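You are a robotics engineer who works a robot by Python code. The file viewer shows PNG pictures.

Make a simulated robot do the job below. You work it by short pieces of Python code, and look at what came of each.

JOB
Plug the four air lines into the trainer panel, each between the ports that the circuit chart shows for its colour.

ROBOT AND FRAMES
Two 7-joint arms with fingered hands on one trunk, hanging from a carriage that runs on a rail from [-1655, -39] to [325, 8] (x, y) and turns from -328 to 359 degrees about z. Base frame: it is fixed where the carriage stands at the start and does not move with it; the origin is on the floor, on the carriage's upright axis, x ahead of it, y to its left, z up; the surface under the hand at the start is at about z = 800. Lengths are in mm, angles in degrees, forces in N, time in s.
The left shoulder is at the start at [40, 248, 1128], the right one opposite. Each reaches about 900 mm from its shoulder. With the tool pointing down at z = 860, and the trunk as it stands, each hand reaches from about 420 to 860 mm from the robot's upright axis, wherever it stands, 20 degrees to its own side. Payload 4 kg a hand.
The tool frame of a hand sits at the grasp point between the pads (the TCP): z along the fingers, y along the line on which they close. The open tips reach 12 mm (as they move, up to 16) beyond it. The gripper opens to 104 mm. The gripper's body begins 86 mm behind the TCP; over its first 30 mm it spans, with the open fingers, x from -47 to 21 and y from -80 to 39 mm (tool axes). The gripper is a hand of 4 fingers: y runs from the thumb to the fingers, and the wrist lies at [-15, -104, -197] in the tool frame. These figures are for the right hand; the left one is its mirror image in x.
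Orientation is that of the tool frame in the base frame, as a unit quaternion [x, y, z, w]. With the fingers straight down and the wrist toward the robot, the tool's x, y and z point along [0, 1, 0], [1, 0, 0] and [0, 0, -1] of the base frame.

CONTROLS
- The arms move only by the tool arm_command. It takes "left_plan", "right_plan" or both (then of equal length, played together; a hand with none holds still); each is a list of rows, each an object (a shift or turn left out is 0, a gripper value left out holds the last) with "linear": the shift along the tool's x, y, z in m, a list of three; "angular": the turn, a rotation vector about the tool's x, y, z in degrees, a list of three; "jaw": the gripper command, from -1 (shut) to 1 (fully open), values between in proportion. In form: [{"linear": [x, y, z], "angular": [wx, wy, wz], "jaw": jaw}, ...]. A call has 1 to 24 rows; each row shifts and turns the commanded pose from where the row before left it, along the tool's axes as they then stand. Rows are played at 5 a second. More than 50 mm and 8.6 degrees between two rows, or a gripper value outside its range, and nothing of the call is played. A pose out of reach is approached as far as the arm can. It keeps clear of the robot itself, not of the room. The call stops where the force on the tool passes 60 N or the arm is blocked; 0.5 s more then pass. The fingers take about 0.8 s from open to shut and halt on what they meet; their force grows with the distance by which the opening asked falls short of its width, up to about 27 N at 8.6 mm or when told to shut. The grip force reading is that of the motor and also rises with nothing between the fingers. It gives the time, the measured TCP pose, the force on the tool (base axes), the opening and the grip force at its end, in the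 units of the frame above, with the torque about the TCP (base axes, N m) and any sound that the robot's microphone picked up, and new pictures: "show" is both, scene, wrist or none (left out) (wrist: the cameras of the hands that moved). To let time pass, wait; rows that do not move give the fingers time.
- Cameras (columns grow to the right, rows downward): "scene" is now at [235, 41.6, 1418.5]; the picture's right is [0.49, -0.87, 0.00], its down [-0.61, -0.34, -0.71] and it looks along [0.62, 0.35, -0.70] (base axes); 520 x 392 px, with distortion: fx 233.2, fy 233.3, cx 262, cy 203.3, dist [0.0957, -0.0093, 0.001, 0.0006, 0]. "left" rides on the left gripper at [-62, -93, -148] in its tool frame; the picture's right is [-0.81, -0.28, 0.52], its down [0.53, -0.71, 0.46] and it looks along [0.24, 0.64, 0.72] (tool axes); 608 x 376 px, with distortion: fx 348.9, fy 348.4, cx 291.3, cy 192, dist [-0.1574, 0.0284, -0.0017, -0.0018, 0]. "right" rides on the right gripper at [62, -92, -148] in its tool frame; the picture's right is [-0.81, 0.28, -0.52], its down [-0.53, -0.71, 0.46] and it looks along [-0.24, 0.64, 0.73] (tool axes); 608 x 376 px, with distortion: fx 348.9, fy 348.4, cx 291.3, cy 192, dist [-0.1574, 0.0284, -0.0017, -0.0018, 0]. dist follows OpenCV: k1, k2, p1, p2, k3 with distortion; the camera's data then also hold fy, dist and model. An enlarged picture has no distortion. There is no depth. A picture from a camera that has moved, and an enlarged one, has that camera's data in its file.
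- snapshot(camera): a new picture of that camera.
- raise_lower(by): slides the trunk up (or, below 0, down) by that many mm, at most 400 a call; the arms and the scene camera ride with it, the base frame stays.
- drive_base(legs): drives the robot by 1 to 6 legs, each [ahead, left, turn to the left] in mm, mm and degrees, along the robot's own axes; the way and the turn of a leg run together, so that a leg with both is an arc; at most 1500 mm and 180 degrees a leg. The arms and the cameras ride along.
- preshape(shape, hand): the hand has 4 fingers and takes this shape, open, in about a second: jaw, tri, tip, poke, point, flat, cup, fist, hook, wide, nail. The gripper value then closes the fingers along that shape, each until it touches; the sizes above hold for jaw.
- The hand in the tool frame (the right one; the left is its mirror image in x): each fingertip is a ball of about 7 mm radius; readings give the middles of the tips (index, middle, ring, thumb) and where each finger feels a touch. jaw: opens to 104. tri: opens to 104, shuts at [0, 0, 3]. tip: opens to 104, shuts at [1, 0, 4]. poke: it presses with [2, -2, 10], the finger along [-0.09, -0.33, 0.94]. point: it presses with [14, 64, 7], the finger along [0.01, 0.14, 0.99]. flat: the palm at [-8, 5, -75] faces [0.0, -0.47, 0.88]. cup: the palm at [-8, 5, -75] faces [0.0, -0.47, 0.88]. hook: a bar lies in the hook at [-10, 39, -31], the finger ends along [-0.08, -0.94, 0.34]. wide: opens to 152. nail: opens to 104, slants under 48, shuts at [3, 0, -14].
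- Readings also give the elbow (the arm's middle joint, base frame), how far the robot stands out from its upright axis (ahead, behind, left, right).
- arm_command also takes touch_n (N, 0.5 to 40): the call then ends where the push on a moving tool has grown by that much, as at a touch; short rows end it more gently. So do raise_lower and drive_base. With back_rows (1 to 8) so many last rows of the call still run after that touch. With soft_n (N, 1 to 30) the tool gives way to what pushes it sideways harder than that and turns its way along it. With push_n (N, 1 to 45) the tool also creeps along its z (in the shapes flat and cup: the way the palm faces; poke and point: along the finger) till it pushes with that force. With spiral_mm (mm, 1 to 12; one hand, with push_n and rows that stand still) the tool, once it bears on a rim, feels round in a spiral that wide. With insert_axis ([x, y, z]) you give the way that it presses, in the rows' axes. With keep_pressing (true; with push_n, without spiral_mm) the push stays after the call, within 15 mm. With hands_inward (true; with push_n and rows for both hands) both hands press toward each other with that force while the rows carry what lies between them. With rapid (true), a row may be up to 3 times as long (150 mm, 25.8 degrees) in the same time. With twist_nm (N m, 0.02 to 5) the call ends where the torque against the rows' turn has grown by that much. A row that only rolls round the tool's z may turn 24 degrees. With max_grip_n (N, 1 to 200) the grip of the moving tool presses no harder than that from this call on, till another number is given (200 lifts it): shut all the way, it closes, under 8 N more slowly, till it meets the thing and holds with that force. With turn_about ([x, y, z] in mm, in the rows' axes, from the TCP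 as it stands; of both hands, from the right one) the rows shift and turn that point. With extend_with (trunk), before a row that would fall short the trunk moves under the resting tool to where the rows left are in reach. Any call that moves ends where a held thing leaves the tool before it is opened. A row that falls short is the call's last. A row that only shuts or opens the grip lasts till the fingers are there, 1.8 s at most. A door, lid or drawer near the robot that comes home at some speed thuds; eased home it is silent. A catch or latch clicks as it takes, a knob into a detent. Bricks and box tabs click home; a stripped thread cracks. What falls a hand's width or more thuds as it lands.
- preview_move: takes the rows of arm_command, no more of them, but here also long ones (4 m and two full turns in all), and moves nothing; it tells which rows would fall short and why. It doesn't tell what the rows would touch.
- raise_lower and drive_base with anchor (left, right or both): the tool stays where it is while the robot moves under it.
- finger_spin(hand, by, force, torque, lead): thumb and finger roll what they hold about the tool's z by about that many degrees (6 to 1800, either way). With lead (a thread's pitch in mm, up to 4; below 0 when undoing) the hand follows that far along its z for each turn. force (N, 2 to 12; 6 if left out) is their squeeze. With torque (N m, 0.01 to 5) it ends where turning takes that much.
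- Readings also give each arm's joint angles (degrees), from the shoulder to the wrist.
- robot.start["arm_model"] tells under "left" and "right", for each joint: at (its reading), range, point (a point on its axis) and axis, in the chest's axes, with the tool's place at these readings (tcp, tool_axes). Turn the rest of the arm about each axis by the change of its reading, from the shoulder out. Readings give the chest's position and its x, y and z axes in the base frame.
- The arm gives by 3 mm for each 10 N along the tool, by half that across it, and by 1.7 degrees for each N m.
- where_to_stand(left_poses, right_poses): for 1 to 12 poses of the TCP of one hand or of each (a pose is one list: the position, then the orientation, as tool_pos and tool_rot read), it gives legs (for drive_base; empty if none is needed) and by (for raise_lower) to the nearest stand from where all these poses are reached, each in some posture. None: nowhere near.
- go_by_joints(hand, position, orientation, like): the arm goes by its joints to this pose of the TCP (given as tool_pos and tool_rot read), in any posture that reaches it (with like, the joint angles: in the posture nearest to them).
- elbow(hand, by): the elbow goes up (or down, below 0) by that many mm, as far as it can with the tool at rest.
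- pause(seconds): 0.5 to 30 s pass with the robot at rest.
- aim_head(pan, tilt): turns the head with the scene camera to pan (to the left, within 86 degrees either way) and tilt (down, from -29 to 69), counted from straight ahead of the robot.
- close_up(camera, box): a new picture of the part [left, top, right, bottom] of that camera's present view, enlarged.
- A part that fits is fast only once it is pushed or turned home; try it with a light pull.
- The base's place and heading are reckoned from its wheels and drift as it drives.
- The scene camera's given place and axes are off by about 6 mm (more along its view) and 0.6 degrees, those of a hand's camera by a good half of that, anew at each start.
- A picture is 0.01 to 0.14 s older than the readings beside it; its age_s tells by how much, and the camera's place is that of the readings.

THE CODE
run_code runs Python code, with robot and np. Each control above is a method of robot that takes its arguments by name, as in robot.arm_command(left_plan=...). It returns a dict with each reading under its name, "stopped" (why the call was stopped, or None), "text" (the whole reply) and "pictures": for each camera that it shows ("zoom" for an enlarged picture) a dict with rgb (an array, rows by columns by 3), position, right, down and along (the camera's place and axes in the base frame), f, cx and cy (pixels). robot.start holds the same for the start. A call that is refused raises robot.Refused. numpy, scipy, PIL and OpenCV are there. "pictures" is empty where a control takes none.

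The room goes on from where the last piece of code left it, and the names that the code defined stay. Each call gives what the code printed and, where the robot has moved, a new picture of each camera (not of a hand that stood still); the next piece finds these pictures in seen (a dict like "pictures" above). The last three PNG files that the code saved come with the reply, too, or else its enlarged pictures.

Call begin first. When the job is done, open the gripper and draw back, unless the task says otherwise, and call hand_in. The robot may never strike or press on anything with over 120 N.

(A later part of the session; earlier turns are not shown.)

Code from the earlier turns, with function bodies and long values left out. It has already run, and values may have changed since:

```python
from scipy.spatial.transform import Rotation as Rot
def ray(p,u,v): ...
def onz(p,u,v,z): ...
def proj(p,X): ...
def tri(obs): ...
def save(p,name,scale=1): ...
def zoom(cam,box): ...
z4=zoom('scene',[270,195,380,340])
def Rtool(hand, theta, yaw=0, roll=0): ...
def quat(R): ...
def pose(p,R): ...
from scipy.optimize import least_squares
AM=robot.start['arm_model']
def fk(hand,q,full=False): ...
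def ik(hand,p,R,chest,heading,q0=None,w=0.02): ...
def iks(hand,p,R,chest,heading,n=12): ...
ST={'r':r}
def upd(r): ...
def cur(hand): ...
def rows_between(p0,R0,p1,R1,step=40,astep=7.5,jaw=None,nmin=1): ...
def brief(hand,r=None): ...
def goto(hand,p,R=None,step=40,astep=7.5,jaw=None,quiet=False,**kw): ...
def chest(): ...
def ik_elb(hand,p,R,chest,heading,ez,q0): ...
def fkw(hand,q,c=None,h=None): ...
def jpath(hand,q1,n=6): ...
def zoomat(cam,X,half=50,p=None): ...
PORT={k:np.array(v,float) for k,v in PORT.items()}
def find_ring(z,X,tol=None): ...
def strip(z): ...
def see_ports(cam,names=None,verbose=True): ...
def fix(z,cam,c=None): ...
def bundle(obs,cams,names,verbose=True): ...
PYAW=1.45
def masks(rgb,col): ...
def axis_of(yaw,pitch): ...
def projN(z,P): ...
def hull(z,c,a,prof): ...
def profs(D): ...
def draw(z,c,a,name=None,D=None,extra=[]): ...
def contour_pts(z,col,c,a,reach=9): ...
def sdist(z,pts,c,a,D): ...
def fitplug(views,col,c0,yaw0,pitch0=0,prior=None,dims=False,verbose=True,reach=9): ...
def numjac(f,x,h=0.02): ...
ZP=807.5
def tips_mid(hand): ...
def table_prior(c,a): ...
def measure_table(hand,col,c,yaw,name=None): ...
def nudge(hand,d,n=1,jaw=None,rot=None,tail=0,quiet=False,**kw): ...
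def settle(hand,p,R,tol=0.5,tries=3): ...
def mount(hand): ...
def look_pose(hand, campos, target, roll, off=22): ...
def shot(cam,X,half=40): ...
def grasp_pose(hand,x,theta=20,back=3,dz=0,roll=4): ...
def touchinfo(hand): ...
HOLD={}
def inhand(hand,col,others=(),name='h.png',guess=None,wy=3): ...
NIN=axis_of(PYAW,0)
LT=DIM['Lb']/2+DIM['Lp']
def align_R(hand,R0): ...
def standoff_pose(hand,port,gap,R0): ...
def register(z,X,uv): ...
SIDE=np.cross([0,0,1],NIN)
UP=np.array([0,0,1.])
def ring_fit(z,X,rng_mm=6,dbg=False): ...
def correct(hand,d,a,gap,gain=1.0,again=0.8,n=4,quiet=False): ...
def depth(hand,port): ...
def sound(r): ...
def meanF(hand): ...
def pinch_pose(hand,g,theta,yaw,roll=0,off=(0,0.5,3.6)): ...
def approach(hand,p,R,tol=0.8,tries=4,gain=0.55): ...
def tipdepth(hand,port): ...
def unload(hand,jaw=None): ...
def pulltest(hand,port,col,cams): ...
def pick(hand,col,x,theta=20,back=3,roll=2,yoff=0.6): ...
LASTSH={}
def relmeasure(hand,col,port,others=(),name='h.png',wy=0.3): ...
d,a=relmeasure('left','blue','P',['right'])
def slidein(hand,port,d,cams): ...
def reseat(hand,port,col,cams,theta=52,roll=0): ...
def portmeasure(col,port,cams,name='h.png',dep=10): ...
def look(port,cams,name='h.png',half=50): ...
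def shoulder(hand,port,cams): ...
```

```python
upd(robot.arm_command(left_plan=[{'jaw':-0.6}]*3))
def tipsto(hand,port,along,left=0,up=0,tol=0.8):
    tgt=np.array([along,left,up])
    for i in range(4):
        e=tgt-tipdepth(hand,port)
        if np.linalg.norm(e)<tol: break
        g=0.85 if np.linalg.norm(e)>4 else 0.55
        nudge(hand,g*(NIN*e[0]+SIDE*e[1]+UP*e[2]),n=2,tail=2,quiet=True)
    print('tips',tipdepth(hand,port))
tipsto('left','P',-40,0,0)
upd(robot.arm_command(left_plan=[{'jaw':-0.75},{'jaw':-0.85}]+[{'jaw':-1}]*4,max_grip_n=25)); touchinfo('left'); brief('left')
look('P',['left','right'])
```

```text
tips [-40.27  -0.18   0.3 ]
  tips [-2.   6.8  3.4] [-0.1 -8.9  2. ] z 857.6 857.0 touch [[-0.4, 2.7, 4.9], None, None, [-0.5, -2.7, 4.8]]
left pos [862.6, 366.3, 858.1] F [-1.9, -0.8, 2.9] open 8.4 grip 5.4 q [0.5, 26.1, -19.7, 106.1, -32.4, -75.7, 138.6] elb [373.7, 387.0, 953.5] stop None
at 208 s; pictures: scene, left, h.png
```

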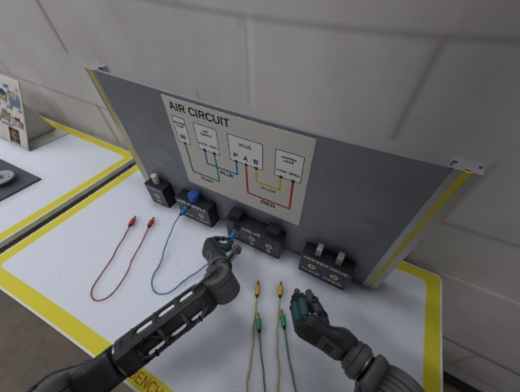

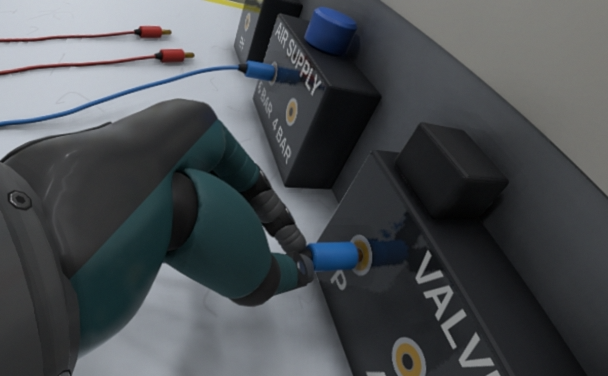

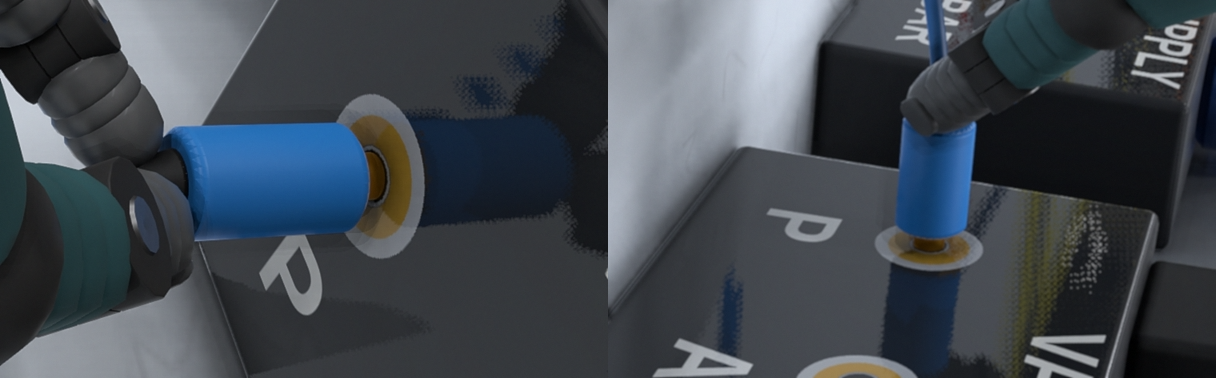

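```python
def pushhome(hand,port,cams,fmax=30,n=14):
    F=meanF(hand); snapped=False
    for i in range(n):
        lat=F-NIN*(F@NIN); corr=np.clip(lat*0.2,-0.7,0.7)*(np.abs(lat)>1.2)
        r=nudge(hand,NIN*2.0+corr,n=2,tail=2,quiet=True); F=np.array(r[hand+'_mean force'])
        print(tipdepth(hand,port),F,r[hand+'_grasp_force'],r[hand+'_fingertips'][0],r[hand+'_fingertips'][3],sound(r),r['stopped'] or '')
        if sound(r): snapped=True; break
        if F@NIN<-fmax or tipdepth(hand,port)[0]>-27: break
    touchinfo(hand); look(port,cams); return snapped
pushhome('left','P',['left','right'])
```

```text
[-42.19  -1.13   1.88] [-5.21 -2.35  3.02] 5.1 [-1.9, 5.9, 3.0] [0.8, -9.0, 2.8] [] 
[-41.26  -1.46   2.23] [-6.42 -1.24  2.75] 4.8 [-1.6, 6.8, 3.1] [1.4, -9.5, 2.0] [] 
[-40.34  -1.03   2.48] [-9.07 -1.98  4.  ] 5.1 [-1.6, 6.8, 3.1] [1.8, -9.4, 2.6] [] 
[-38.36  -1.99   2.08] [-10.21  -2.08   3.38] 4.5 [-1.6, 6.8, 3.1] [1.8, -9.4, 2.6] [] 
[-38.06  -2.19   2.08] [-12.59  -1.13   3.19] 4.8 [-1.6, 6.8, 3.1] [1.8, -9.4, 2.6] [] 
[-38.98  -0.97   2.88] [-16.59  -1.33   3.06] 12.7 [-1.6, 6.8, 3.1] [2.8, -8.6, 2.3] [] 
[-39.05  -0.02   3.64] [-18.87  -1.63   3.66] 23.2 [-1.6, 6.8, 3.1] [2.6, -7.1, 1.7] [] 
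[-37.06  -0.28   3.24] [-22.92  -1.6    3.32] 25.1 [-1.6, 6.8, 3.1] [2.6, -7.1, 1.7] [] 
[-36.86  -0.18   3.33] [-24.32  -2.23   3.72] 25.2 [-1.6, 6.8, 3.1] [2.6, -7.1, 1.7] [] 
[-36.76  -0.28   3.34] [-27.7   -1.24   4.73] 24.9 [-1.6, 6.8, 3.1] [2.6, -7.1, 1.7] [] 
[-37.29  -0.76   2.43] [-31.11  -1.57   4.17] 25.0 [-1.6, 6.8, 3.1] [2.6, -7.1, 1.7] [] 
  tips [-1.6  6.8  3.1] [ 2.6 -7.1  1.7] z 858.6 856.2 touch [[-2.0, 6.6, 6.6], None, None, [3.0, -2.9, 2.8]]
at 219 s; pictures: scene, right, left, h.png
```

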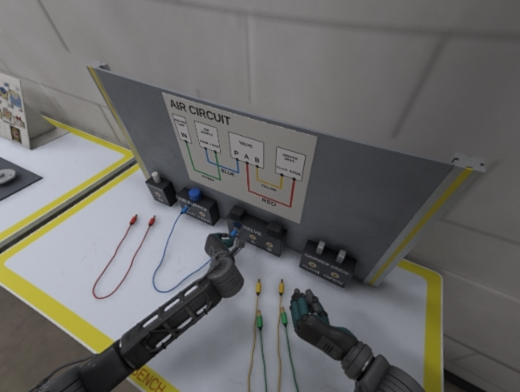

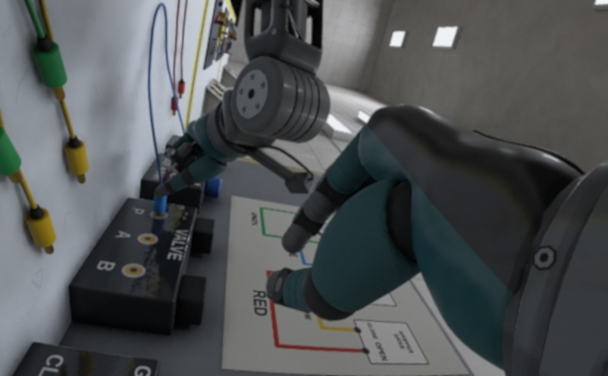

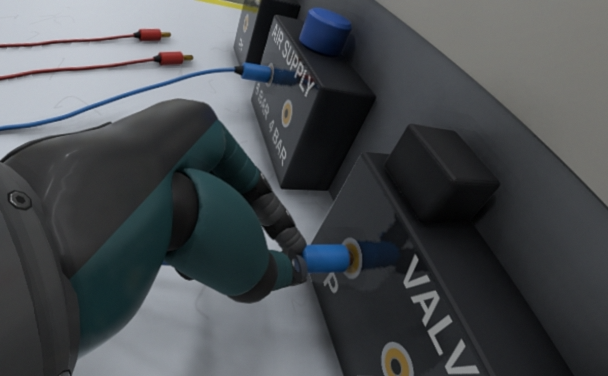

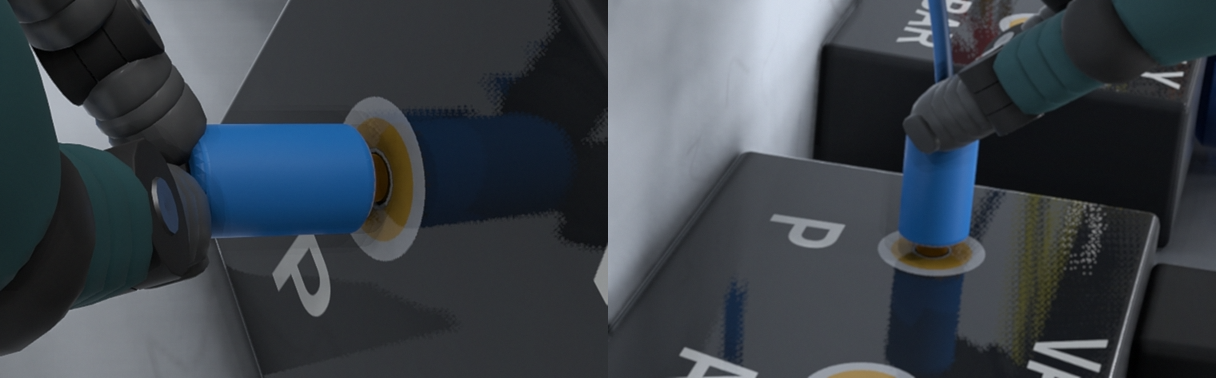

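```python
def step(hand,port,d):
    r=nudge(hand,d,n=1,tail=3,quiet=True); F=np.array(r[hand+'_mean force'])
    print(tipdepth(hand,port),F,r[hand+'_grasp_force'],r[hand+'_fingertips'][0],r[hand+'_fingertips'][3],r.get(hand+'_touch'),sound(r),r['stopped'] or ''); return r
for dd in (UP*1.0-SIDE*0.7,UP*1.0-SIDE*0.7,-SIDE*1.0,UP*0.8):
    r=step('left','P',dd)
    if sound(r): break
look('P',['left','right'])
```

```text
[-37.19  -0.77   2.53] [-31.41  -1.46   4.13] 24.6 [-1.6, 6.8, 3.1] [2.6, -7.1, 1.7] [[-1.6, 6.0, 6.5], None, None, [2.6, -3.2, 2.3]] [] 
[-36.9   -0.96   2.92] [-31.58  -0.47   2.76] 25.2 [-1.6, 6.8, 3.1] [2.6, -7.1, 1.7] [[-1.3, 6.5, 8.5], None, None, [3.4, -1.7, 3.2]] [] 
[-29.07  -6.68  11.69] [-21.55  -1.63   5.25] 9.4 [-2.9, -1.8, 0.5] [6.7, 0.1, -0.3] None [('heard', 'snap')] stopped in row 4 (left hand): the held thing left the tool; the commanded pose is now the measured one
at 223 s; pictures: scene, right, left, h.png
```

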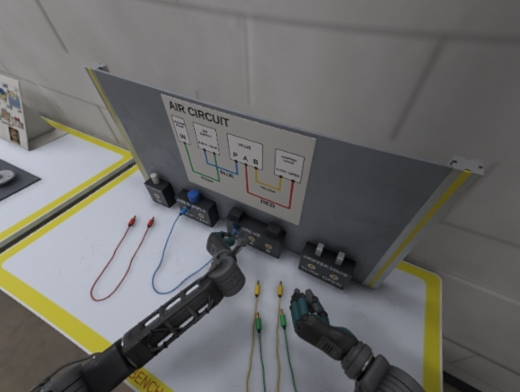

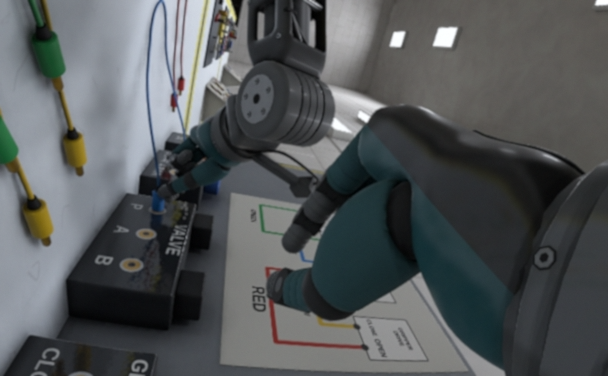

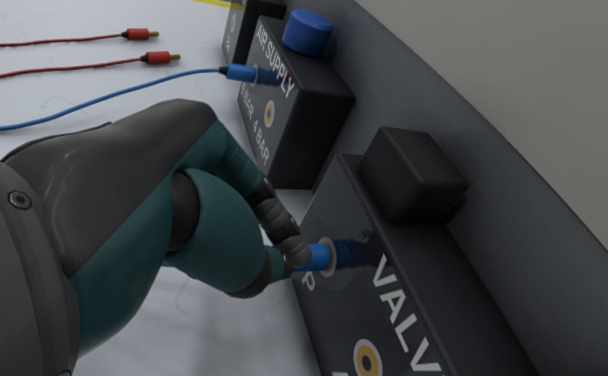

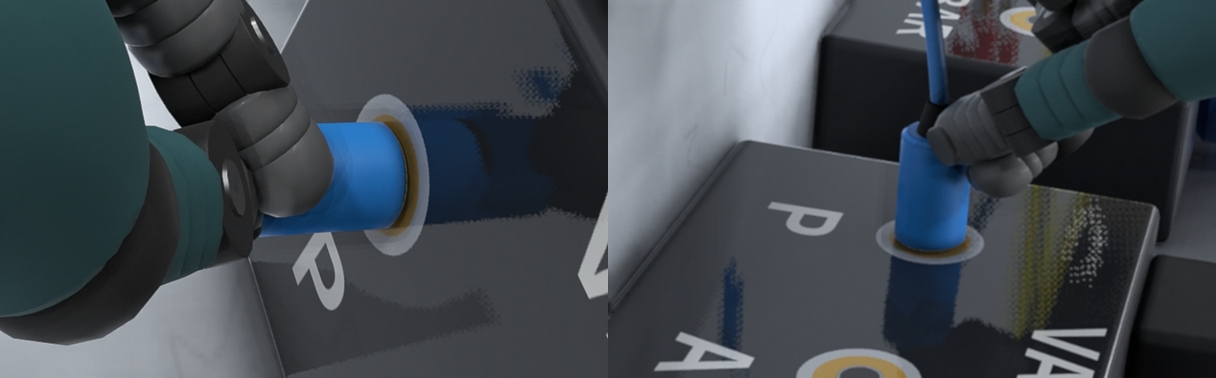

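```python
nudge('left',-NIN*12+UP*6,n=3,tail=1)
upd(robot.arm_command(left_plan=[{'jaw':-0.45}]*4)); brief('left'); touchinfo('left')
p,R=pinch_pose('left',PORT['P']-NIN*36,52,PYAW); goto('left',p,R,step=6); tipsto('left','P',-30,0,0)
x=pulltest('left','P','blue',['left','right'])
```

```text
left pos [869.2, 362.8, 873.7] F [0.1, -0.1, -0.9] open 0.9 grip 19.0 q [2.1, 25.0, -19.0, 107.2, -31.6, -77.4, 135.7] elb [382.1, 382.9, 952.8] stop None
left pos [869.2, 362.7, 873.6] F [0.5, -0.3, 0.1] open 28.1 grip 0.1 q [2.1, 25.0, -19.1, 107.2, -31.6, -77.4, 135.7] elb [381.5, 386.1, 954.6] stop None
  tips [ 0.6 21.3  4.2] [  0.4 -22.4   3.1] z 870.5 871.4 touch None
left pos [867.1, 364.3, 858.6] F [-0.3, -0.5, -0.5] open 28.1 grip 0.1 q [1.2, 24.9, -19.2, 105.2, -33.1, -75.1, 137.7] elb [377.6, 381.8, 950.2] stop None
   err [-0.7 -1.7  1.4] 0.22
tips [-29.92   0.26  -1.31]
  tips [-0.4 10.8  3. ] [ -0.3 -13.6   2.1] z 855.5 856.0 touch [[-0.8, 6.5, 3.1], None, None, [-0.6, -8.4, 2.0]]
  pull 2.0 N, tips [-20.74  -1.47   1.12] []
  pull 3.1 N, tips [-20.21  -0.29   0.02] []
  pull 4.6 N, tips [-20.5   -0.63   0.27] []
left pos [858.2, 366.0, 881.2] F [0.2, -0.2, 0.2] open 32.8 grip 0.0 q [0.1, 25.8, -18.0, 109.9, -31.7, -77.9, 135.3] elb [373.5, 387.3, 955.3] stop None
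left shift [-0.36  0.8   0.2 ]
right shift [-1.05  0.4  -0.88]
plug [894.   368.08 854.41  -4.07   3.45] [(309, 0.45), (278, 0.56)]
tip-port: along 17.0 left -2.0 up 1.2 | yaw err -5.5 pitch 3.5
at 241 s; pictures: scene, left, h.png
```

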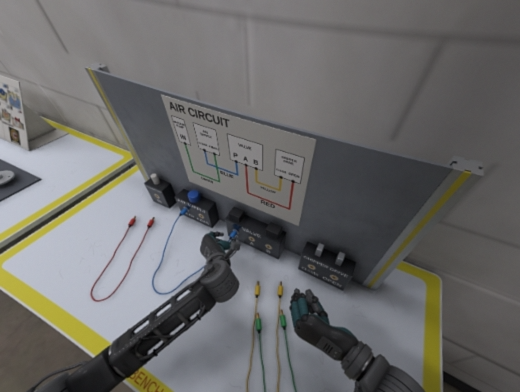

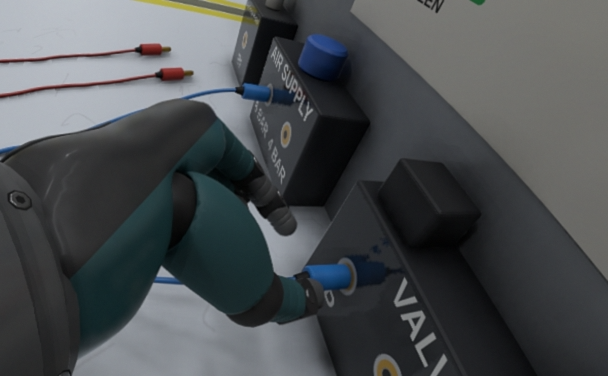

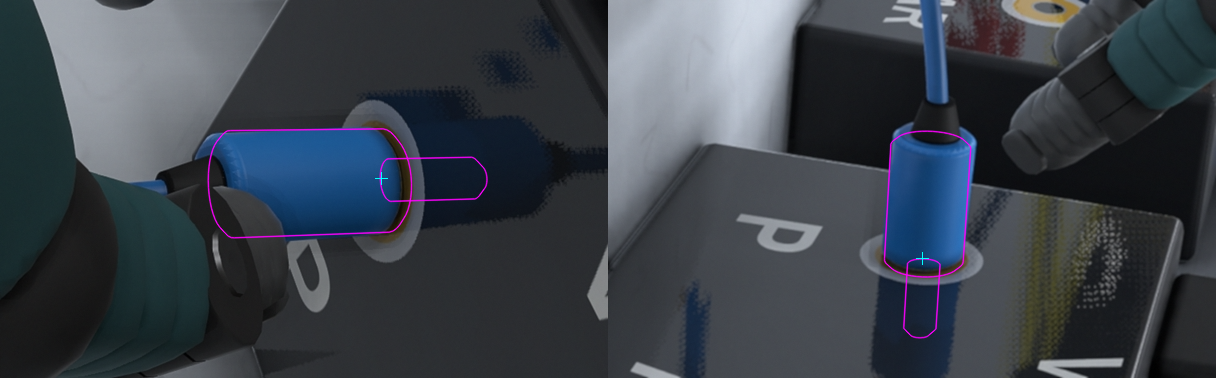

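```python
nudge('left',[-50,0,60],n=3)
goto('left',[740,420,1000],Rtool('left',35,-10))
def ik_margin(hand,p,R,c,heading,q0,ezmin=930):
    C=Rot.from_euler('z',heading,degrees=True).as_matrix(); pc=C.T@(np.array(p)-c); Rc=C.T@R
    rg=np.array(AM[hand]['range'])
    def res(q):
        pp,RR,pts=fk(hand,q,True); m=np.minimum(q-rg[:,0],rg[:,1]-q)
        return np.r_[pp-pc,300*Rot.from_matrix(RR@Rc.T).as_rotvec(),0.02*np.clip(30-m,0,None),0.02*max(0,ezmin-pts[3][2]-c[2])]
    s=least_squares(res,np.clip(q0,rg[:,0]+1,rg[:,1]-1),bounds=(rg[:,0],rg[:,1]),max_nfev=60)
    q=s.x; return q,np.linalg.norm(res(q)[:6]),np.minimum(q-rg[:,0],rg[:,1]-q).min()
tasks={'y1':([784,205,810],28,20),'y2':([817,142,810],28,20),'g1':([706,156,810],38,20),'g2':([749,100,810],38,20),'B':([880,237,857],1.5,20),'CL':([885,86,857],1.5,20),'CL52':([870,86,857],1.5,52),'OP':([885,16,857],1.5,20),'OP52':([870,16,857],1.5,52),'4':([875,517,857],1.5,20),'IN':([870,731,857],1.5,20),'r1':([784,763,810],24,20)}
print(list(tasks))
for hand,q0,hs in [('left',np.array([15,25,-18,100,-10,-100,110.]),[(305,0),(305,-30),(305,-60),(305,-85),(150,-60),(150,-85)]),('right',np.array([15,25,-18,100,-10,-100,110.])*[1,1,1,1,1,1,1],[(305,0),(305,45),(305,75)])]:
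    for cx,hd in hs:
      for cz in (1250,1350):
        out=[]
        for n,(p,yw,th) in tasks.items():
            q,e,m=ik_margin(hand,p,Rtool(hand,th,yw),np.array([cx,7,cz]),hd,q0); out.append('%4.0f'%m if e<1 else '   x')
        print(hand,cx,hd,cz,' '.join(out))
```

```text
left pos [807.7, 367.6, 940.8] F [0.0, -0.9, -0.4] open 32.8 grip 0.0 q [-6.3, 30.0, -14.4, 125.9, -28.6, -86.2, 131.0] elb [337.7, 412.0, 967.2] stop None
left pos [742.1, 419.5, 1002.6] F [-0.2, 0.2, -0.1] open 32.8 grip 0.1 q [-15.4, 42.1, 9.3, 140.7, 3.6, -95.0, 107.6] elb [306.6, 478.3, 1012.3] stop None
   err [ 2.1 -0.5  2.6] 0.34
['y1', 'y2', 'g1', 'g2', 'B', 'CL', 'CL52', 'OP', 'OP52', '4', 'IN', 'r1']
left 305 0 1250    3    0    x    x    7    1   19    3   11   28   50   43
left 305 0 1350   11   11    6    2   20   15   12   11    5   40   37   34
left 305 -30 1250    4    2    x    x   14    8   23    5   18   30   42   40
left 305 -30 1350   11    9    6    5   17   15   15   12   12   35   44   43
left 305 -60 1250    0    4    x    x   13   10   16    8   17   23   24   28
left 305 -60 1350   12    9    3    3   25   13    9   11   10   23   26    x
left 305 -85 1250    0    0    0    x    4    6    3    5    8   12    x    x
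left 305 -85 1350    3   10    0    0    8   18    3   10    4   14    x    x
left 150 -60 1250    8   15    5    6   16   10   30   15   26   38    x    x
left 150 -60 1350   14   14    9   11   28   17   22   15   19   36    x    x
left 150 -85 1250    6    1    x   19   24   10   22    7   24   25    x    x
left 150 -85 1350   19   15    9    9   30   22   19   18   20   26    x    x
right 305 0 1250    x    9    9   16    x    1    2    6   11    x    x    x
right 305 0 1350    x    x   10   17    x    x    x    8    6    x    x    x
right 305 45 1250    8   12   12   16    0    4   15    7   19    x    x    x
right 305 45 1350   12   17   16   16   10   10   10   13   13    x    x    x
right 305 75 1250    8   11   11    7    5    7   14    8   15    x    x    x
right 305 75 1350   15   19   18   19   11   10    9    9    7    x    x    x
at 243 s; pictures: scene, left
```

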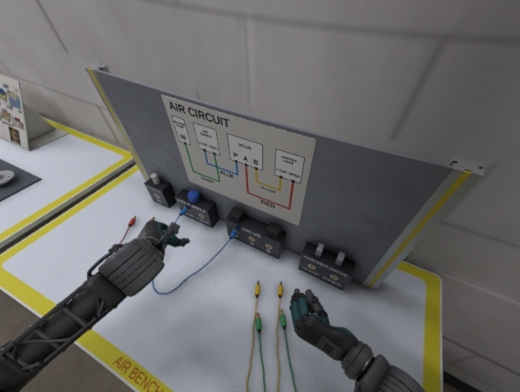

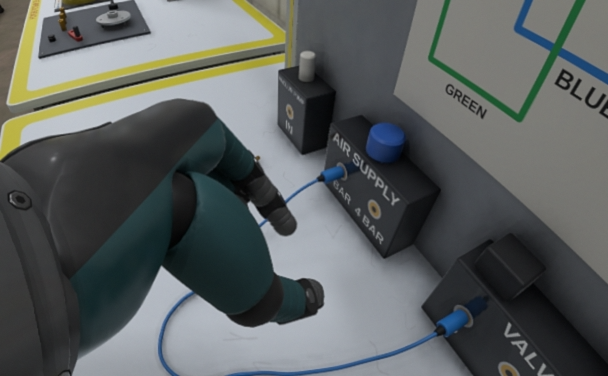

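```python
q0=np.array([15,25,-18,100,-10,-100,110.])
print(list(tasks))
for cx in (200,250,305):
  for hd in (-20,-35,-50):
    for cz in (1350,1400):
        out=[]
        for n,(p,yw,th) in tasks.items():
            q,e,m=ik_margin('left',p,Rtool('left',th,yw),np.array([cx,7,cz]),hd,q0); out.append('%4.0f'%m if e<1 else '   x')
        print(cx,hd,cz,' '.join(out))
for uv in [(245,274),(310,371),(190,200),(262,230),(225,200),(320,250)]: print(uv,onz(z4,*uv,802))
```

```text
['y1', 'y2', 'g1', 'g2', 'B', 'CL', 'CL52', 'OP', 'OP52', '4', 'IN', 'r1']
200 -20 1350   15   14    8    8   26   21   16   21    9   45    x    x
200 -20 1400   21   17   11    9   30   28    9    x    0   52    x    x
200 -35 1350   16   15    7    9   23   20   18   19   15   46    9    x
200 -35 1400   20   21   12   11   30   26   12   24    7   49    x    x
200 -50 1350   14   14    8    9   25   19   19   15   16   38    x    x
200 -50 1400   20   20   12   11   28   23   13   20   10   40    x    x
250 -20 1350   13   12    6    6   22   17   15   13   10   42   38   33
250 -20 1400   18   16   10    8   27   22    9   21    3   48    x    x
250 -35 1350   13   12    6    6   24   17   17   15   14   39   42   35
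250 -35 1400   18   17   10    9   25   22   13   19    7   40   20    x
250 -50 1350   11   12    6    7   23   13   16   15   14   33   32   14
250 -50 1400   18   17    9    8   26   22   10   20    8   35    x    x
305 -20 1350   11    9    6    5   19   13   15    9   11   40   55   51
305 -20 1400   17   15    9    6   25   18    8   15    4   46   42   33
305 -35 1350   11    9    6    5   22   15   15   12   12   32   41   39
305 -35 1400   16   15    8    6   23   19    8   16    6   32   43   32
305 -50 1350   11    9    5    4   21   13   12   12   12   30   30   30
305 -50 1400   17   15    6    5   26   18    6   16    7   30   31    x
(245, 274) [551.58  43.61 802.  ]
(310, 371) [495.98 -35.36 802.  ]
(190, 200) [600.1  121.47 802.  ]
(262, 230) [604.07  43.85 802.  ]
(225, 200) [618.1   89.04 802.  ]
(320, 250) [611.41 -13.65 802.  ]
at 243 s; pictures: none, as the robot has not moved
```

```python
r=upd(robot.raise_lower(by=100))
r=upd(robot.drive_base(legs=[[-55,-1,0],[0,0,-35]])); print(r['stopped'],r['robot x, y, heading'],r['chest position']); brief('left'); brief('right')
r=upd(robot.aim_head(pan=58,tilt=52))
ST['epoch']=1
o=see_ports('scene'); o2=see_ports('left')
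for ob in list(o.values())+list(o2.values()):
    z,s=register(fix(ob['z'],ob['cam']),PORT[ob['n']],(ob['u'],ob['v'])); print(ob['cam'],ob['n'],s)
```

```text
None [250.2, 3.6, -34.6] [249.6, 5.1, 1350.0]
left pos [845.3, 92.6, 1102.8] F [0.6, 0.9, 0.3] open 32.8 grip 0.1 q [-15.3, 42.5, 9.1, 140.6, 3.6, -95.0, 108.0] elb [521.5, 390.6, 1114.4] stop None
right pos [671.7, -207.7, 1074.7] F [-1.1, -0.8, 0.2] open 12.4 grip 0.1 q [48.2, 43.9, -83.6, 113.4, -123.0, -6.5, 108.7] elb [184.1, -495.6, 1182.7] stop None
scene {'4': np.float64(18.5), 'CL': np.float64(17.4), 'OP': np.float64(17.7)}
left {'CL': np.float64(19.9), 'OP': np.float64(21.8)}
scene 4 [-0.29 -0.16 -0.29]
scene CL [-0.02 -1.22 -0.23]
scene OP [ 0.22 -0.82  0.06]
left CL [-0.12 -1.31 -0.17]
left OP [ 0.03 -0.32  0.04]
at 249 s; pictures: scene, right, left, 472_zoom.png, 473_zoom.png, 474_zoom.png
```

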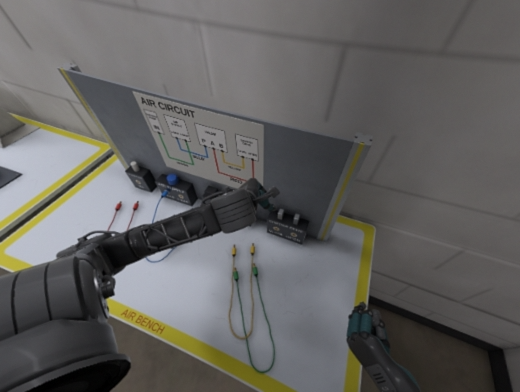

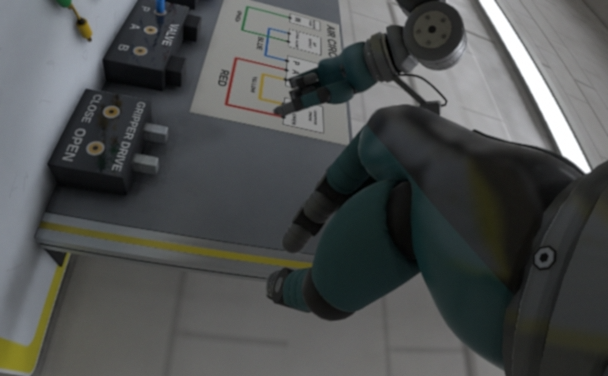

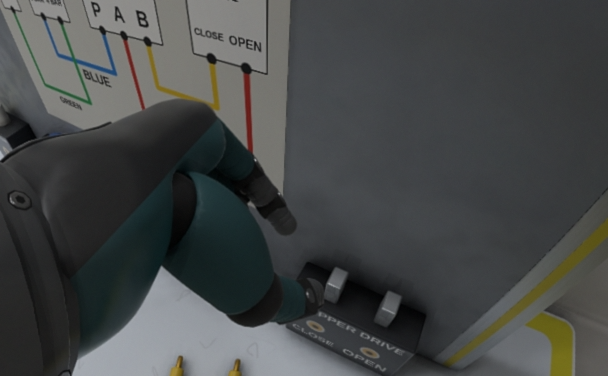

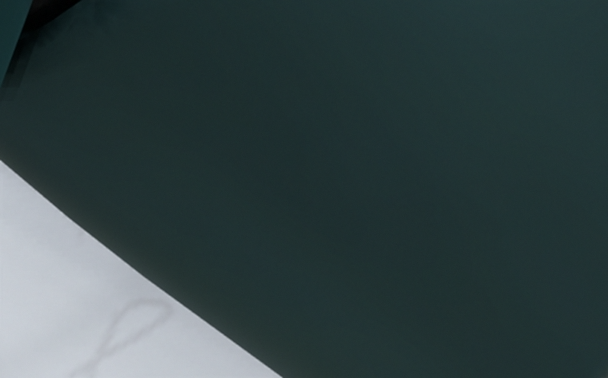

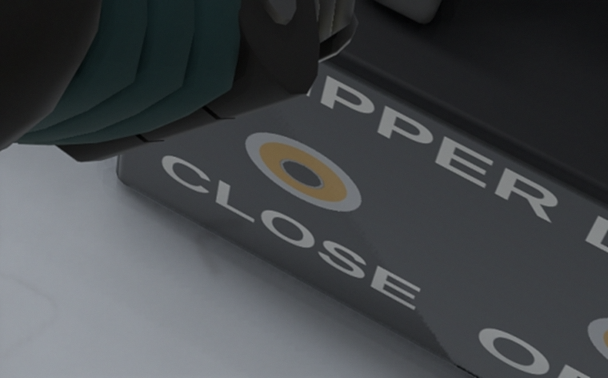

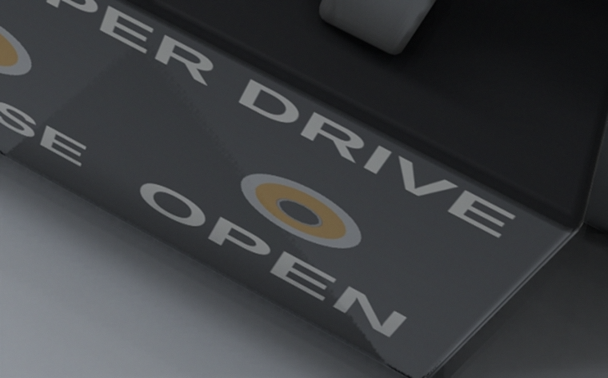

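```python
a=zoomat('scene',np.array([750,145,805.]),42); b=zoomat('scene',np.array([560,40,805.]),42)
save(np.hstack([a['rgb'],b['rgb']]),'m.png')
zz=fix(a,'scene')
xy1=fitplug([zz],'yellow',[784,206,ZP],28,prior=table_prior); xy2=fitplug([zz],'yellow',[817,143,ZP],28,prior=table_prior)
xg1=fitplug([zz],'green',[706,157,ZP],38,prior=table_prior); xg2=fitplug([zz],'green',[749,101,ZP],38,prior=table_prior)
```

```text
plug [781.39 207.27 807.5   24.51  -0.01] [(158, 0.24)]
plug [815.82 144.67 807.5   20.93  -0.  ] [(150, 0.26)]
plug [702.24 157.67 807.5   35.81  -0.  ] [(178, 0.24)]
plug [744.13 101.08 807.5   36.15  -0.  ] [(173, 0.23)]
at 249 s; pictures: m.png
```

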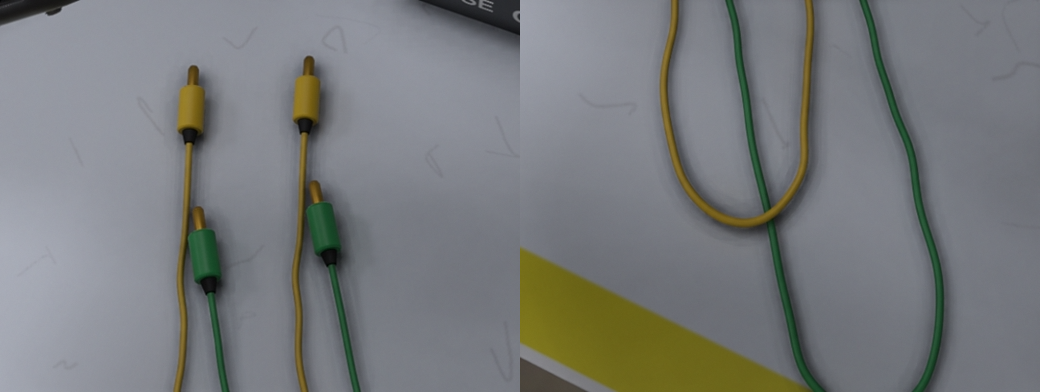

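```python
def preview(hand,p,R):
    p0,R0=cur(hand); rows=rows_between(p0,R0,np.array(p,float),R,60,12)
    return robot.preview_move(**{hand+'_plan':rows})['text']
p,R=look_pose('right',np.array([640,-230,950.]),[885,237,850],-100); print(p,preview('right',p,R))
pl,Rl=np.array([770,205,900.]),Rtool('left',20,22,-2); print(preview('left',pl,Rl))
```

```text
[743.91 -81.28 990.46] every row is in reach
right fingertips at the last pose, as now bent (base frame): [[740.0, -69.0, 992.0], [710.0, -110.0, 1011.0], [710.0, -119.0, 1027.0], [752.0, -94.0, 985.0]]
every row is in reach
left fingertips at the last pose, as now bent (base frame): [[762.0, 228.0, 896.0], [747.0, 195.0, 941.0], [731.0, 186.0, 944.0], [778.0, 186.0, 898.0]]
at 249 s; pictures: scene
```

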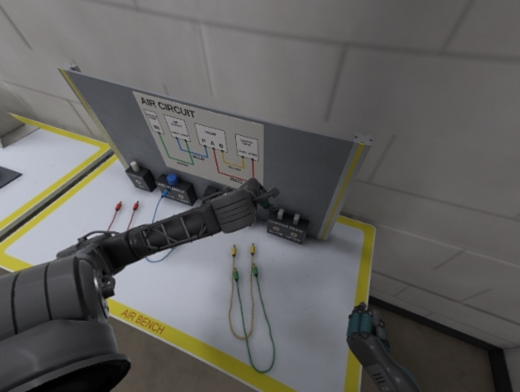

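```python
goto('left',[790,200,960],Rtool('left',25,0,-2)); goto('left',pl,Rl)
goto('right',p,R)
upd(robot.arm_command(left_plan=[{'jaw':-0.42}]*3))
pg,Rg=grasp_pose('left',xy1,dz=24,roll=2)
goto('left',pg,Rg); upd(robot.pause(seconds=0.5))
xy1=measure_table('left','yellow',xy1[:3],xy1[3],'m.png')
```

```text
left pos [789.7, 201.8, 960.2] F [0.3, 0.0, 0.2] open 32.8 grip 0.0 q [-19.7, 27.3, 3.9, 127.2, -16.0, -113.4, 132.1] elb [451.8, 349.9, 1068.1] stop None
   err [-0.3  1.8  0.2] 0.38
left pos [771.7, 204.2, 897.9] F [-0.3, 0.4, -0.4] open 32.8 grip 0.2 q [-11.0, 5.6, 10.8, 113.6, -32.6, -115.1, 131.6] elb [417.3, 238.2, 1028.8] stop None
   err [ 1.7 -0.8 -2.1] 0.21
right pos [744.4, -83.8, 989.2] F [-0.3, -0.1, 0.3] open 12.4 grip 0.0 q [74.8, 5.9, -123.9, 69.1, -142.6, -45.7, 149.4] elb [389.6, -403.3, 1249.6] stop None
   err [ 0.5 -2.5 -1.3] 0.09
left pos [774.7, 205.6, 834.2] F [0.1, -0.1, -0.1] open 29.5 grip 0.1 q [-9.4, 3.1, 12.0, 102.2, -32.8, -107.0, 137.8] elb [416.6, 219.9, 1027.1] stop None
   err [-2.9 -0.1 -0.3] 0.3
plug [780.86 207.43 807.5   23.85   0.01] [(281, 0.15)]
at 257 s; pictures: scene, right, left, m.png
```

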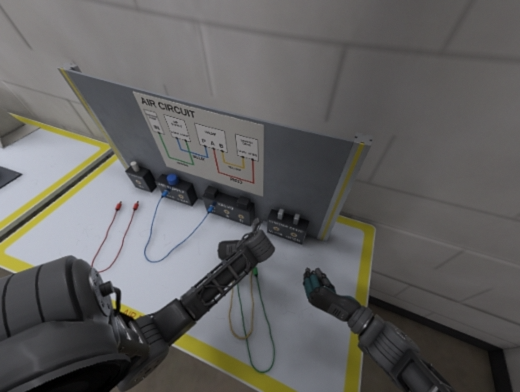

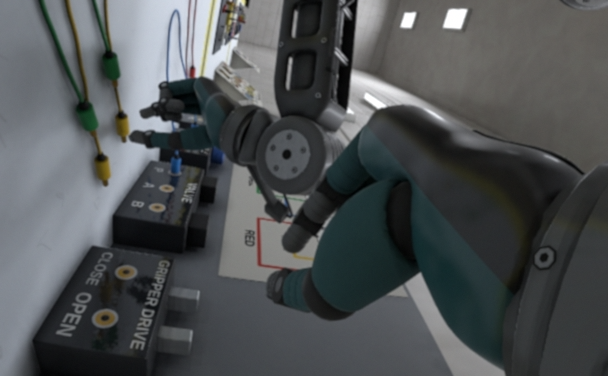

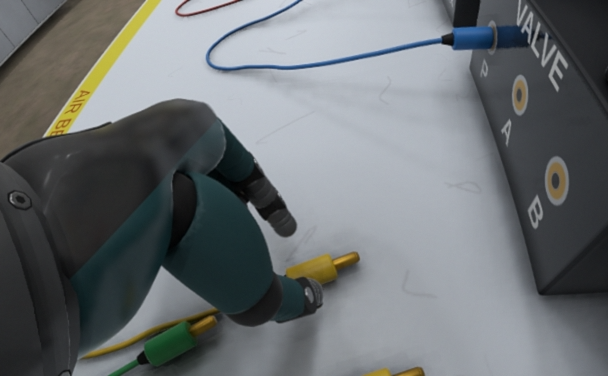

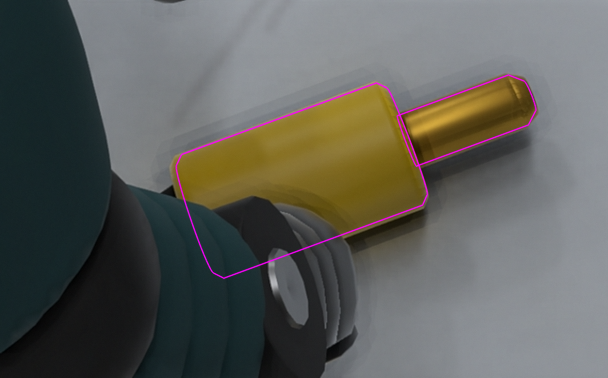

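```python
ok=pick('left','yellow',xy1)
if ok:
    x=inhand('left','yellow',wy=3)
    t,R=cur('left'); ct,at=HOLD['left']; HOLD['left']=(ct+np.array([0,0.8,2.0]),at)
    p,R=standoff_pose('left','B',32,Rtool('left',20,PYAW,-4))
    goto('left',p,R,step=10,astep=4); upd(robot.pause(seconds=0.5))
    d,a=relmeasure('left','yellow','B',['right'],name='h2.png')
```

```text
approach err [ 1.1 -0.4  0.2] 0.25
left pos [777.3, 203.7, 813.2] F [-0.5, -0.8, 1.3] open 29.7 grip 0.0 q [-9.1, 3.4, 11.6, 98.5, -32.2, -103.9, 139.6] elb [419.1, 223.7, 1025.3] stop stopped in row 10 (left hand): the force on the tool changed by as much as was asked; the commanded pose now lies on the row's line, as far along as the tool got
  tips [ 0.4 22.8  3.8] [  0.  -22.8   2.8] z 808.6 811.4 touch [[4.9, 23.0, 11.7], None, None, None]
  tips [-1.2 12.4  3.6] [  0.3 -14.5   2.9] z 809.4 810.6 touch [[0.0, 7.1, 3.8], None, None, [0.3, -7.7, 2.8]]
left pos [777.1, 203.7, 812.9] F [-0.1, 0.4, 0.0] open 11.5 grip 8.5 q [-9.1, 3.4, 11.7, 98.5, -32.2, -103.9, 139.6] elb [419.1, 223.7, 1025.3] stop None
  tips [-1.2 12.4  3.6] [ -0.1 -12.6   3.1] z 809.4 810.5 touch [[-1.6, 7.5, 4.4], None, None, [1.0, -7.3, 3.4]]
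left pos [777.7, 205.1, 860.2] F [-0.4, 0.1, 0.2] open 10.3 grip 8.2 q [-9.3, 3.6, 12.2, 106.2, -33.2, -110.1, 134.9] elb [418.0, 222.5, 1026.8] stop None
  tips [-1.2 12.4  3.6] [ -0.7 -12.8   3.1] z 856.7 858.0 touch [[-1.0, 7.3, 3.4], None, None, [-0.2, -6.9, 2.2]]
plug [781.36 206.77 858.65  24.39  -2.36] [(309, 0.16)]
in hand centre [-3.26  0.11  2.82] axis [-0.93  0.01  0.38] tip world [808.43 219.04 857.43] yaw/pitch [24.39 -2.36]
left pos [843.4, 235.0, 855.9] F [-0.4, 0.2, -0.1] open 10.1 grip 8.5 q [-14.0, 15.2, 13.2, 105.4, -21.2, -92.5, 123.2] elb [434.8, 290.9, 1042.1] stop None
   err [ 0.2  0.4 -1. ] 0.37
left shift [ 1.13 -1.24 -0.21]
right shift [-0.24 -0.03 -0.85]
plug [848.98 236.25 849.61  -0.16   3.44] [(492, 0.16), (379, 0.57)]
tip-port: along -31.1 left 0.1 up -2.2 | yaw err -1.6 pitch 3.4 hold (array([-2.84,  1.48,  8.09]), array([-0.95, -0.03,  0.33]))
at 269 s; pictures: scene, left, h.png, h2.png
```

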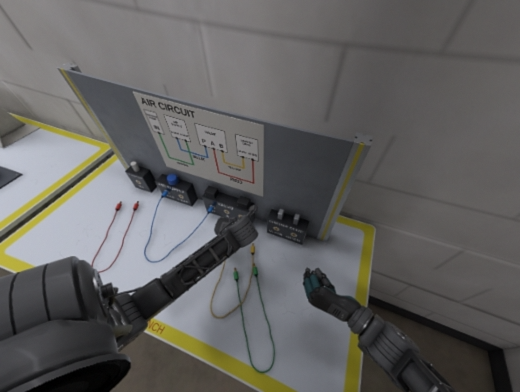

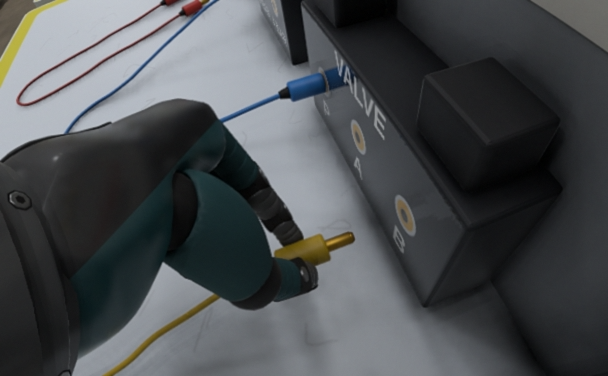

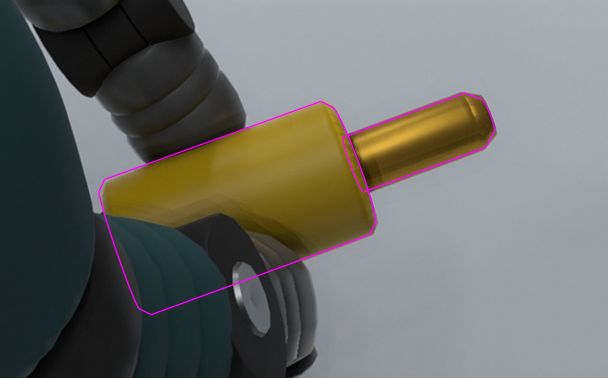

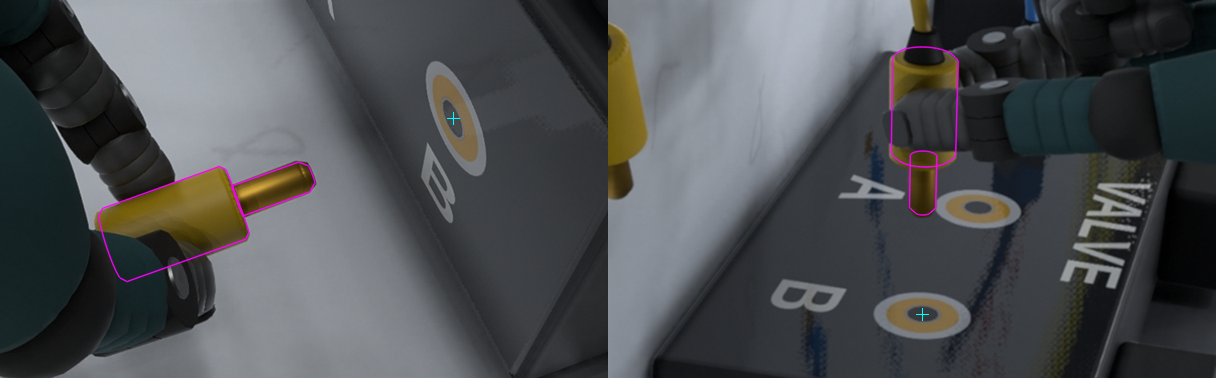

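```python
upd(robot.arm_command(left_plan=[{'jaw':-1}]*3,max_grip_n=24))
correct('left',d,a,8,gain=0.9)
d,a=relmeasure('left','yellow','B',['right'])
```

```text
left pos [866.4, 234.0, 857.8] F [-0.4, 0.3, -0.1] open 11.9 grip 10.8 q [-8.3, 16.4, 13.8, 100.4, -19.8, -95.3, 120.5] elb [467.2, 277.8, 1039.5] stop None
left no ring, use [ 1.13 -1.24 -0.21]
right shift [-0.13 -0.1  -0.87]
plug [872.94 235.8  852.85   0.78   0.55] [(345, 0.2), (438, 0.76)]
tip-port: along -7.1 left -0.5 up -0.5 | yaw err -0.7 pitch 0.5 hold (array([-4.63,  1.85,  6.75]), array([-0.95, -0.03,  0.32]))
at 272 s; pictures: scene, left, h.png
```

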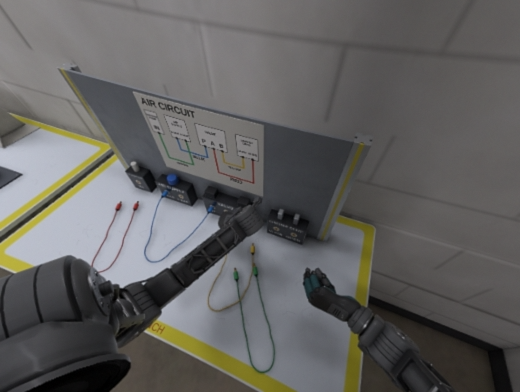

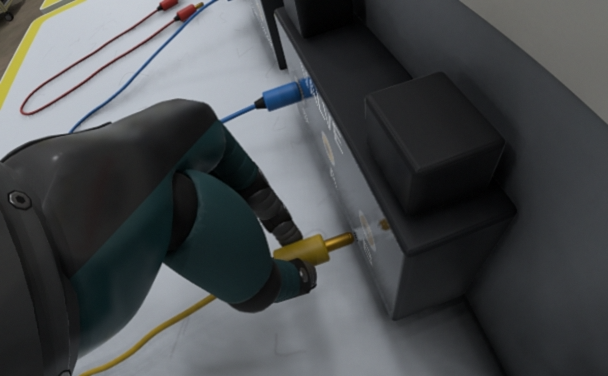

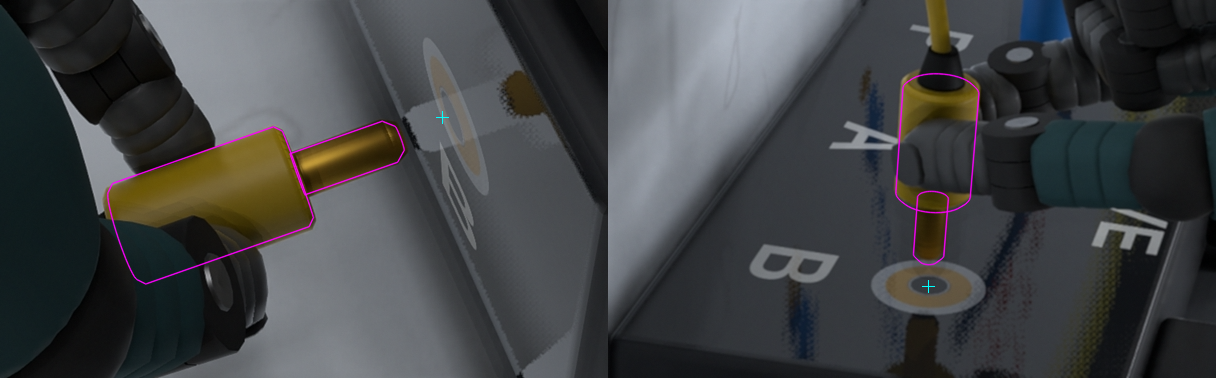

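```python
def slidein(hand,port,d,cams):
    lat=d-NIN*(d@NIN)
    r=nudge(hand,NIN*(-3-d@NIN)-0.8*lat,n=4,touch_n=4,quiet=True)
    r=nudge(hand,NIN*14,n=11,touch_n=5,quiet=True); dd=depth(hand,port); print('first',dd,r[hand+'_force'],r['stopped'])
    if dd[0]>3.0:
        r=nudge(hand,NIN*12,n=12,touch_n=11,quiet=True); dd=depth(hand,port); print('second',dd,r[hand+'_force'],r['stopped'],sound(r))
    touchinfo(hand); look(port,cams)
slidein('left','B',d,['left','right'])
```

```text
first [8.94 0.51 1.14] [-2.4, 0.1, 0.0] stopped in row 11 (left hand): the force on the tool changed by as much as was asked; the commanded pose now lies on the row's line, as far along as the tool got
second [13.71  0.68  1.22] [-10.8, 2.2, 1.2] None []
  tips [-1.2 12.4  3.6] [  0.4 -12.2   1.1] z 855.9 859.3 touch [[-1.3, 7.8, 3.6], None, None, [1.1, -6.2, 2.2]]
at 279 s; pictures: scene, left, h.png
```

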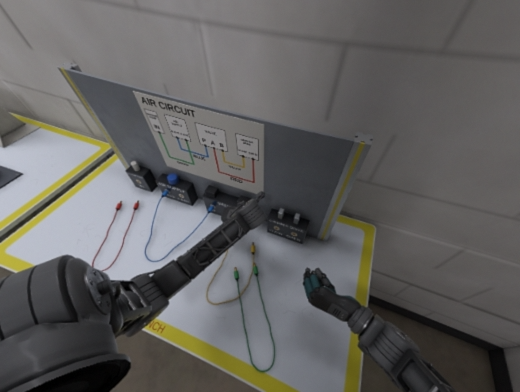

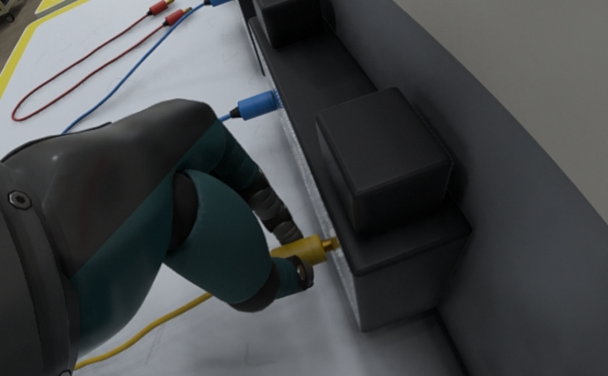

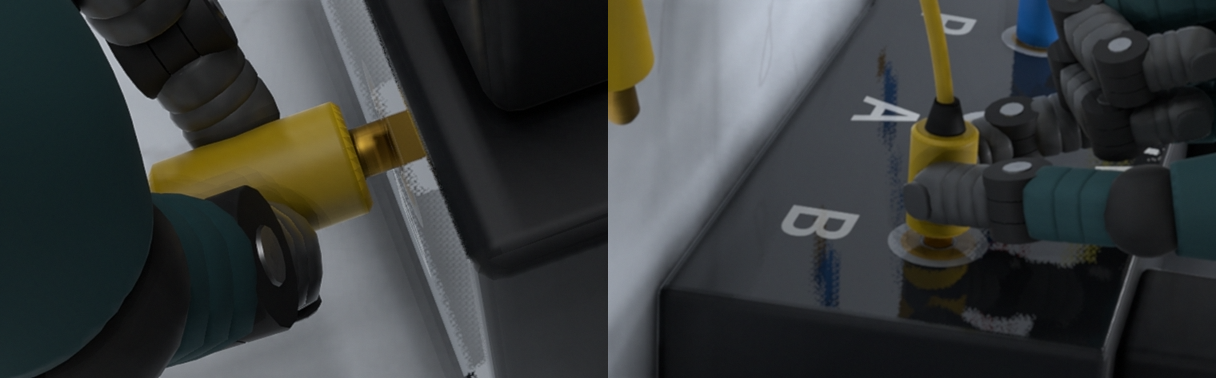

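```python
def reseat(hand,port,col,cams,theta=52,roll=0,up=-1.3):
    unload(hand)
    upd(robot.arm_command(**{hand+'_plan':[{'jaw':-0.45}]*4}))
    d=tipdepth(hand,port); nudge(hand,NIN*(-42-d[0]),n=3,quiet=True)
    g=PORT[port]-NIN*41+[0,0,up]
    p,R=pinch_pose(hand,g,theta,PYAW,roll)
    goto(hand,p+[0,0,1],R,astep=4); upd(robot.pause(seconds=0.5))
    upd(robot.arm_command(**{hand+'_plan':[{'jaw':-0.6}]*3}))
    x=portmeasure(col,port,cams)
    s=LASTSH.get((hand,port,'pm'),np.zeros(3))*0.8
    tipsto(hand,port,-40-s@NIN,-0.5-s@SIDE,up-s[2])
    upd(robot.arm_command(**{hand+'_plan':[{'jaw':-0.75},{'jaw':-0.85}]+[{'jaw':-1}]*4},max_grip_n=25)); touchinfo(hand); print(meanF(hand),tipdepth(hand,port))
    look(port,cams,'h2.png')
reseat('left','B','yellow',['left','right'])
```

```text
left pos [866.1, 236.1, 854.8] F [-0.1, 0.4, 0.7] open 29.1 grip 0.0 q [-19.7, 12.8, 7.1, 100.3, -46.9, -73.0, 154.8] elb [404.0, 295.5, 1043.1] stop None
   err [ 0.2  0.8 -0.7] 0.32
left shift [ 0.58 -1.52 -0.54]
right shift [-1.28  0.32 -2.11]
plug [891.4  235.99 853.68   2.24  -0.18] [(260, 0.66), (426, 0.46)]
tip-port: along 11.4 left -0.0 up -0.0 | yaw err 0.8 pitch -0.2
tips [-37.89  -0.02   0.22]
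  tips [-1.7  8.   2.2] [-0.7 -7.7  1.7] z 854.4 854.0 touch [[-1.4, 4.0, 3.0], None, None, [-1.1, -2.7, 1.4]]
[-2.13 -1.25  0.9 ] [-41.6    0.06   0.64]
at 295 s; pictures: scene, left, h.png, h2.png
```

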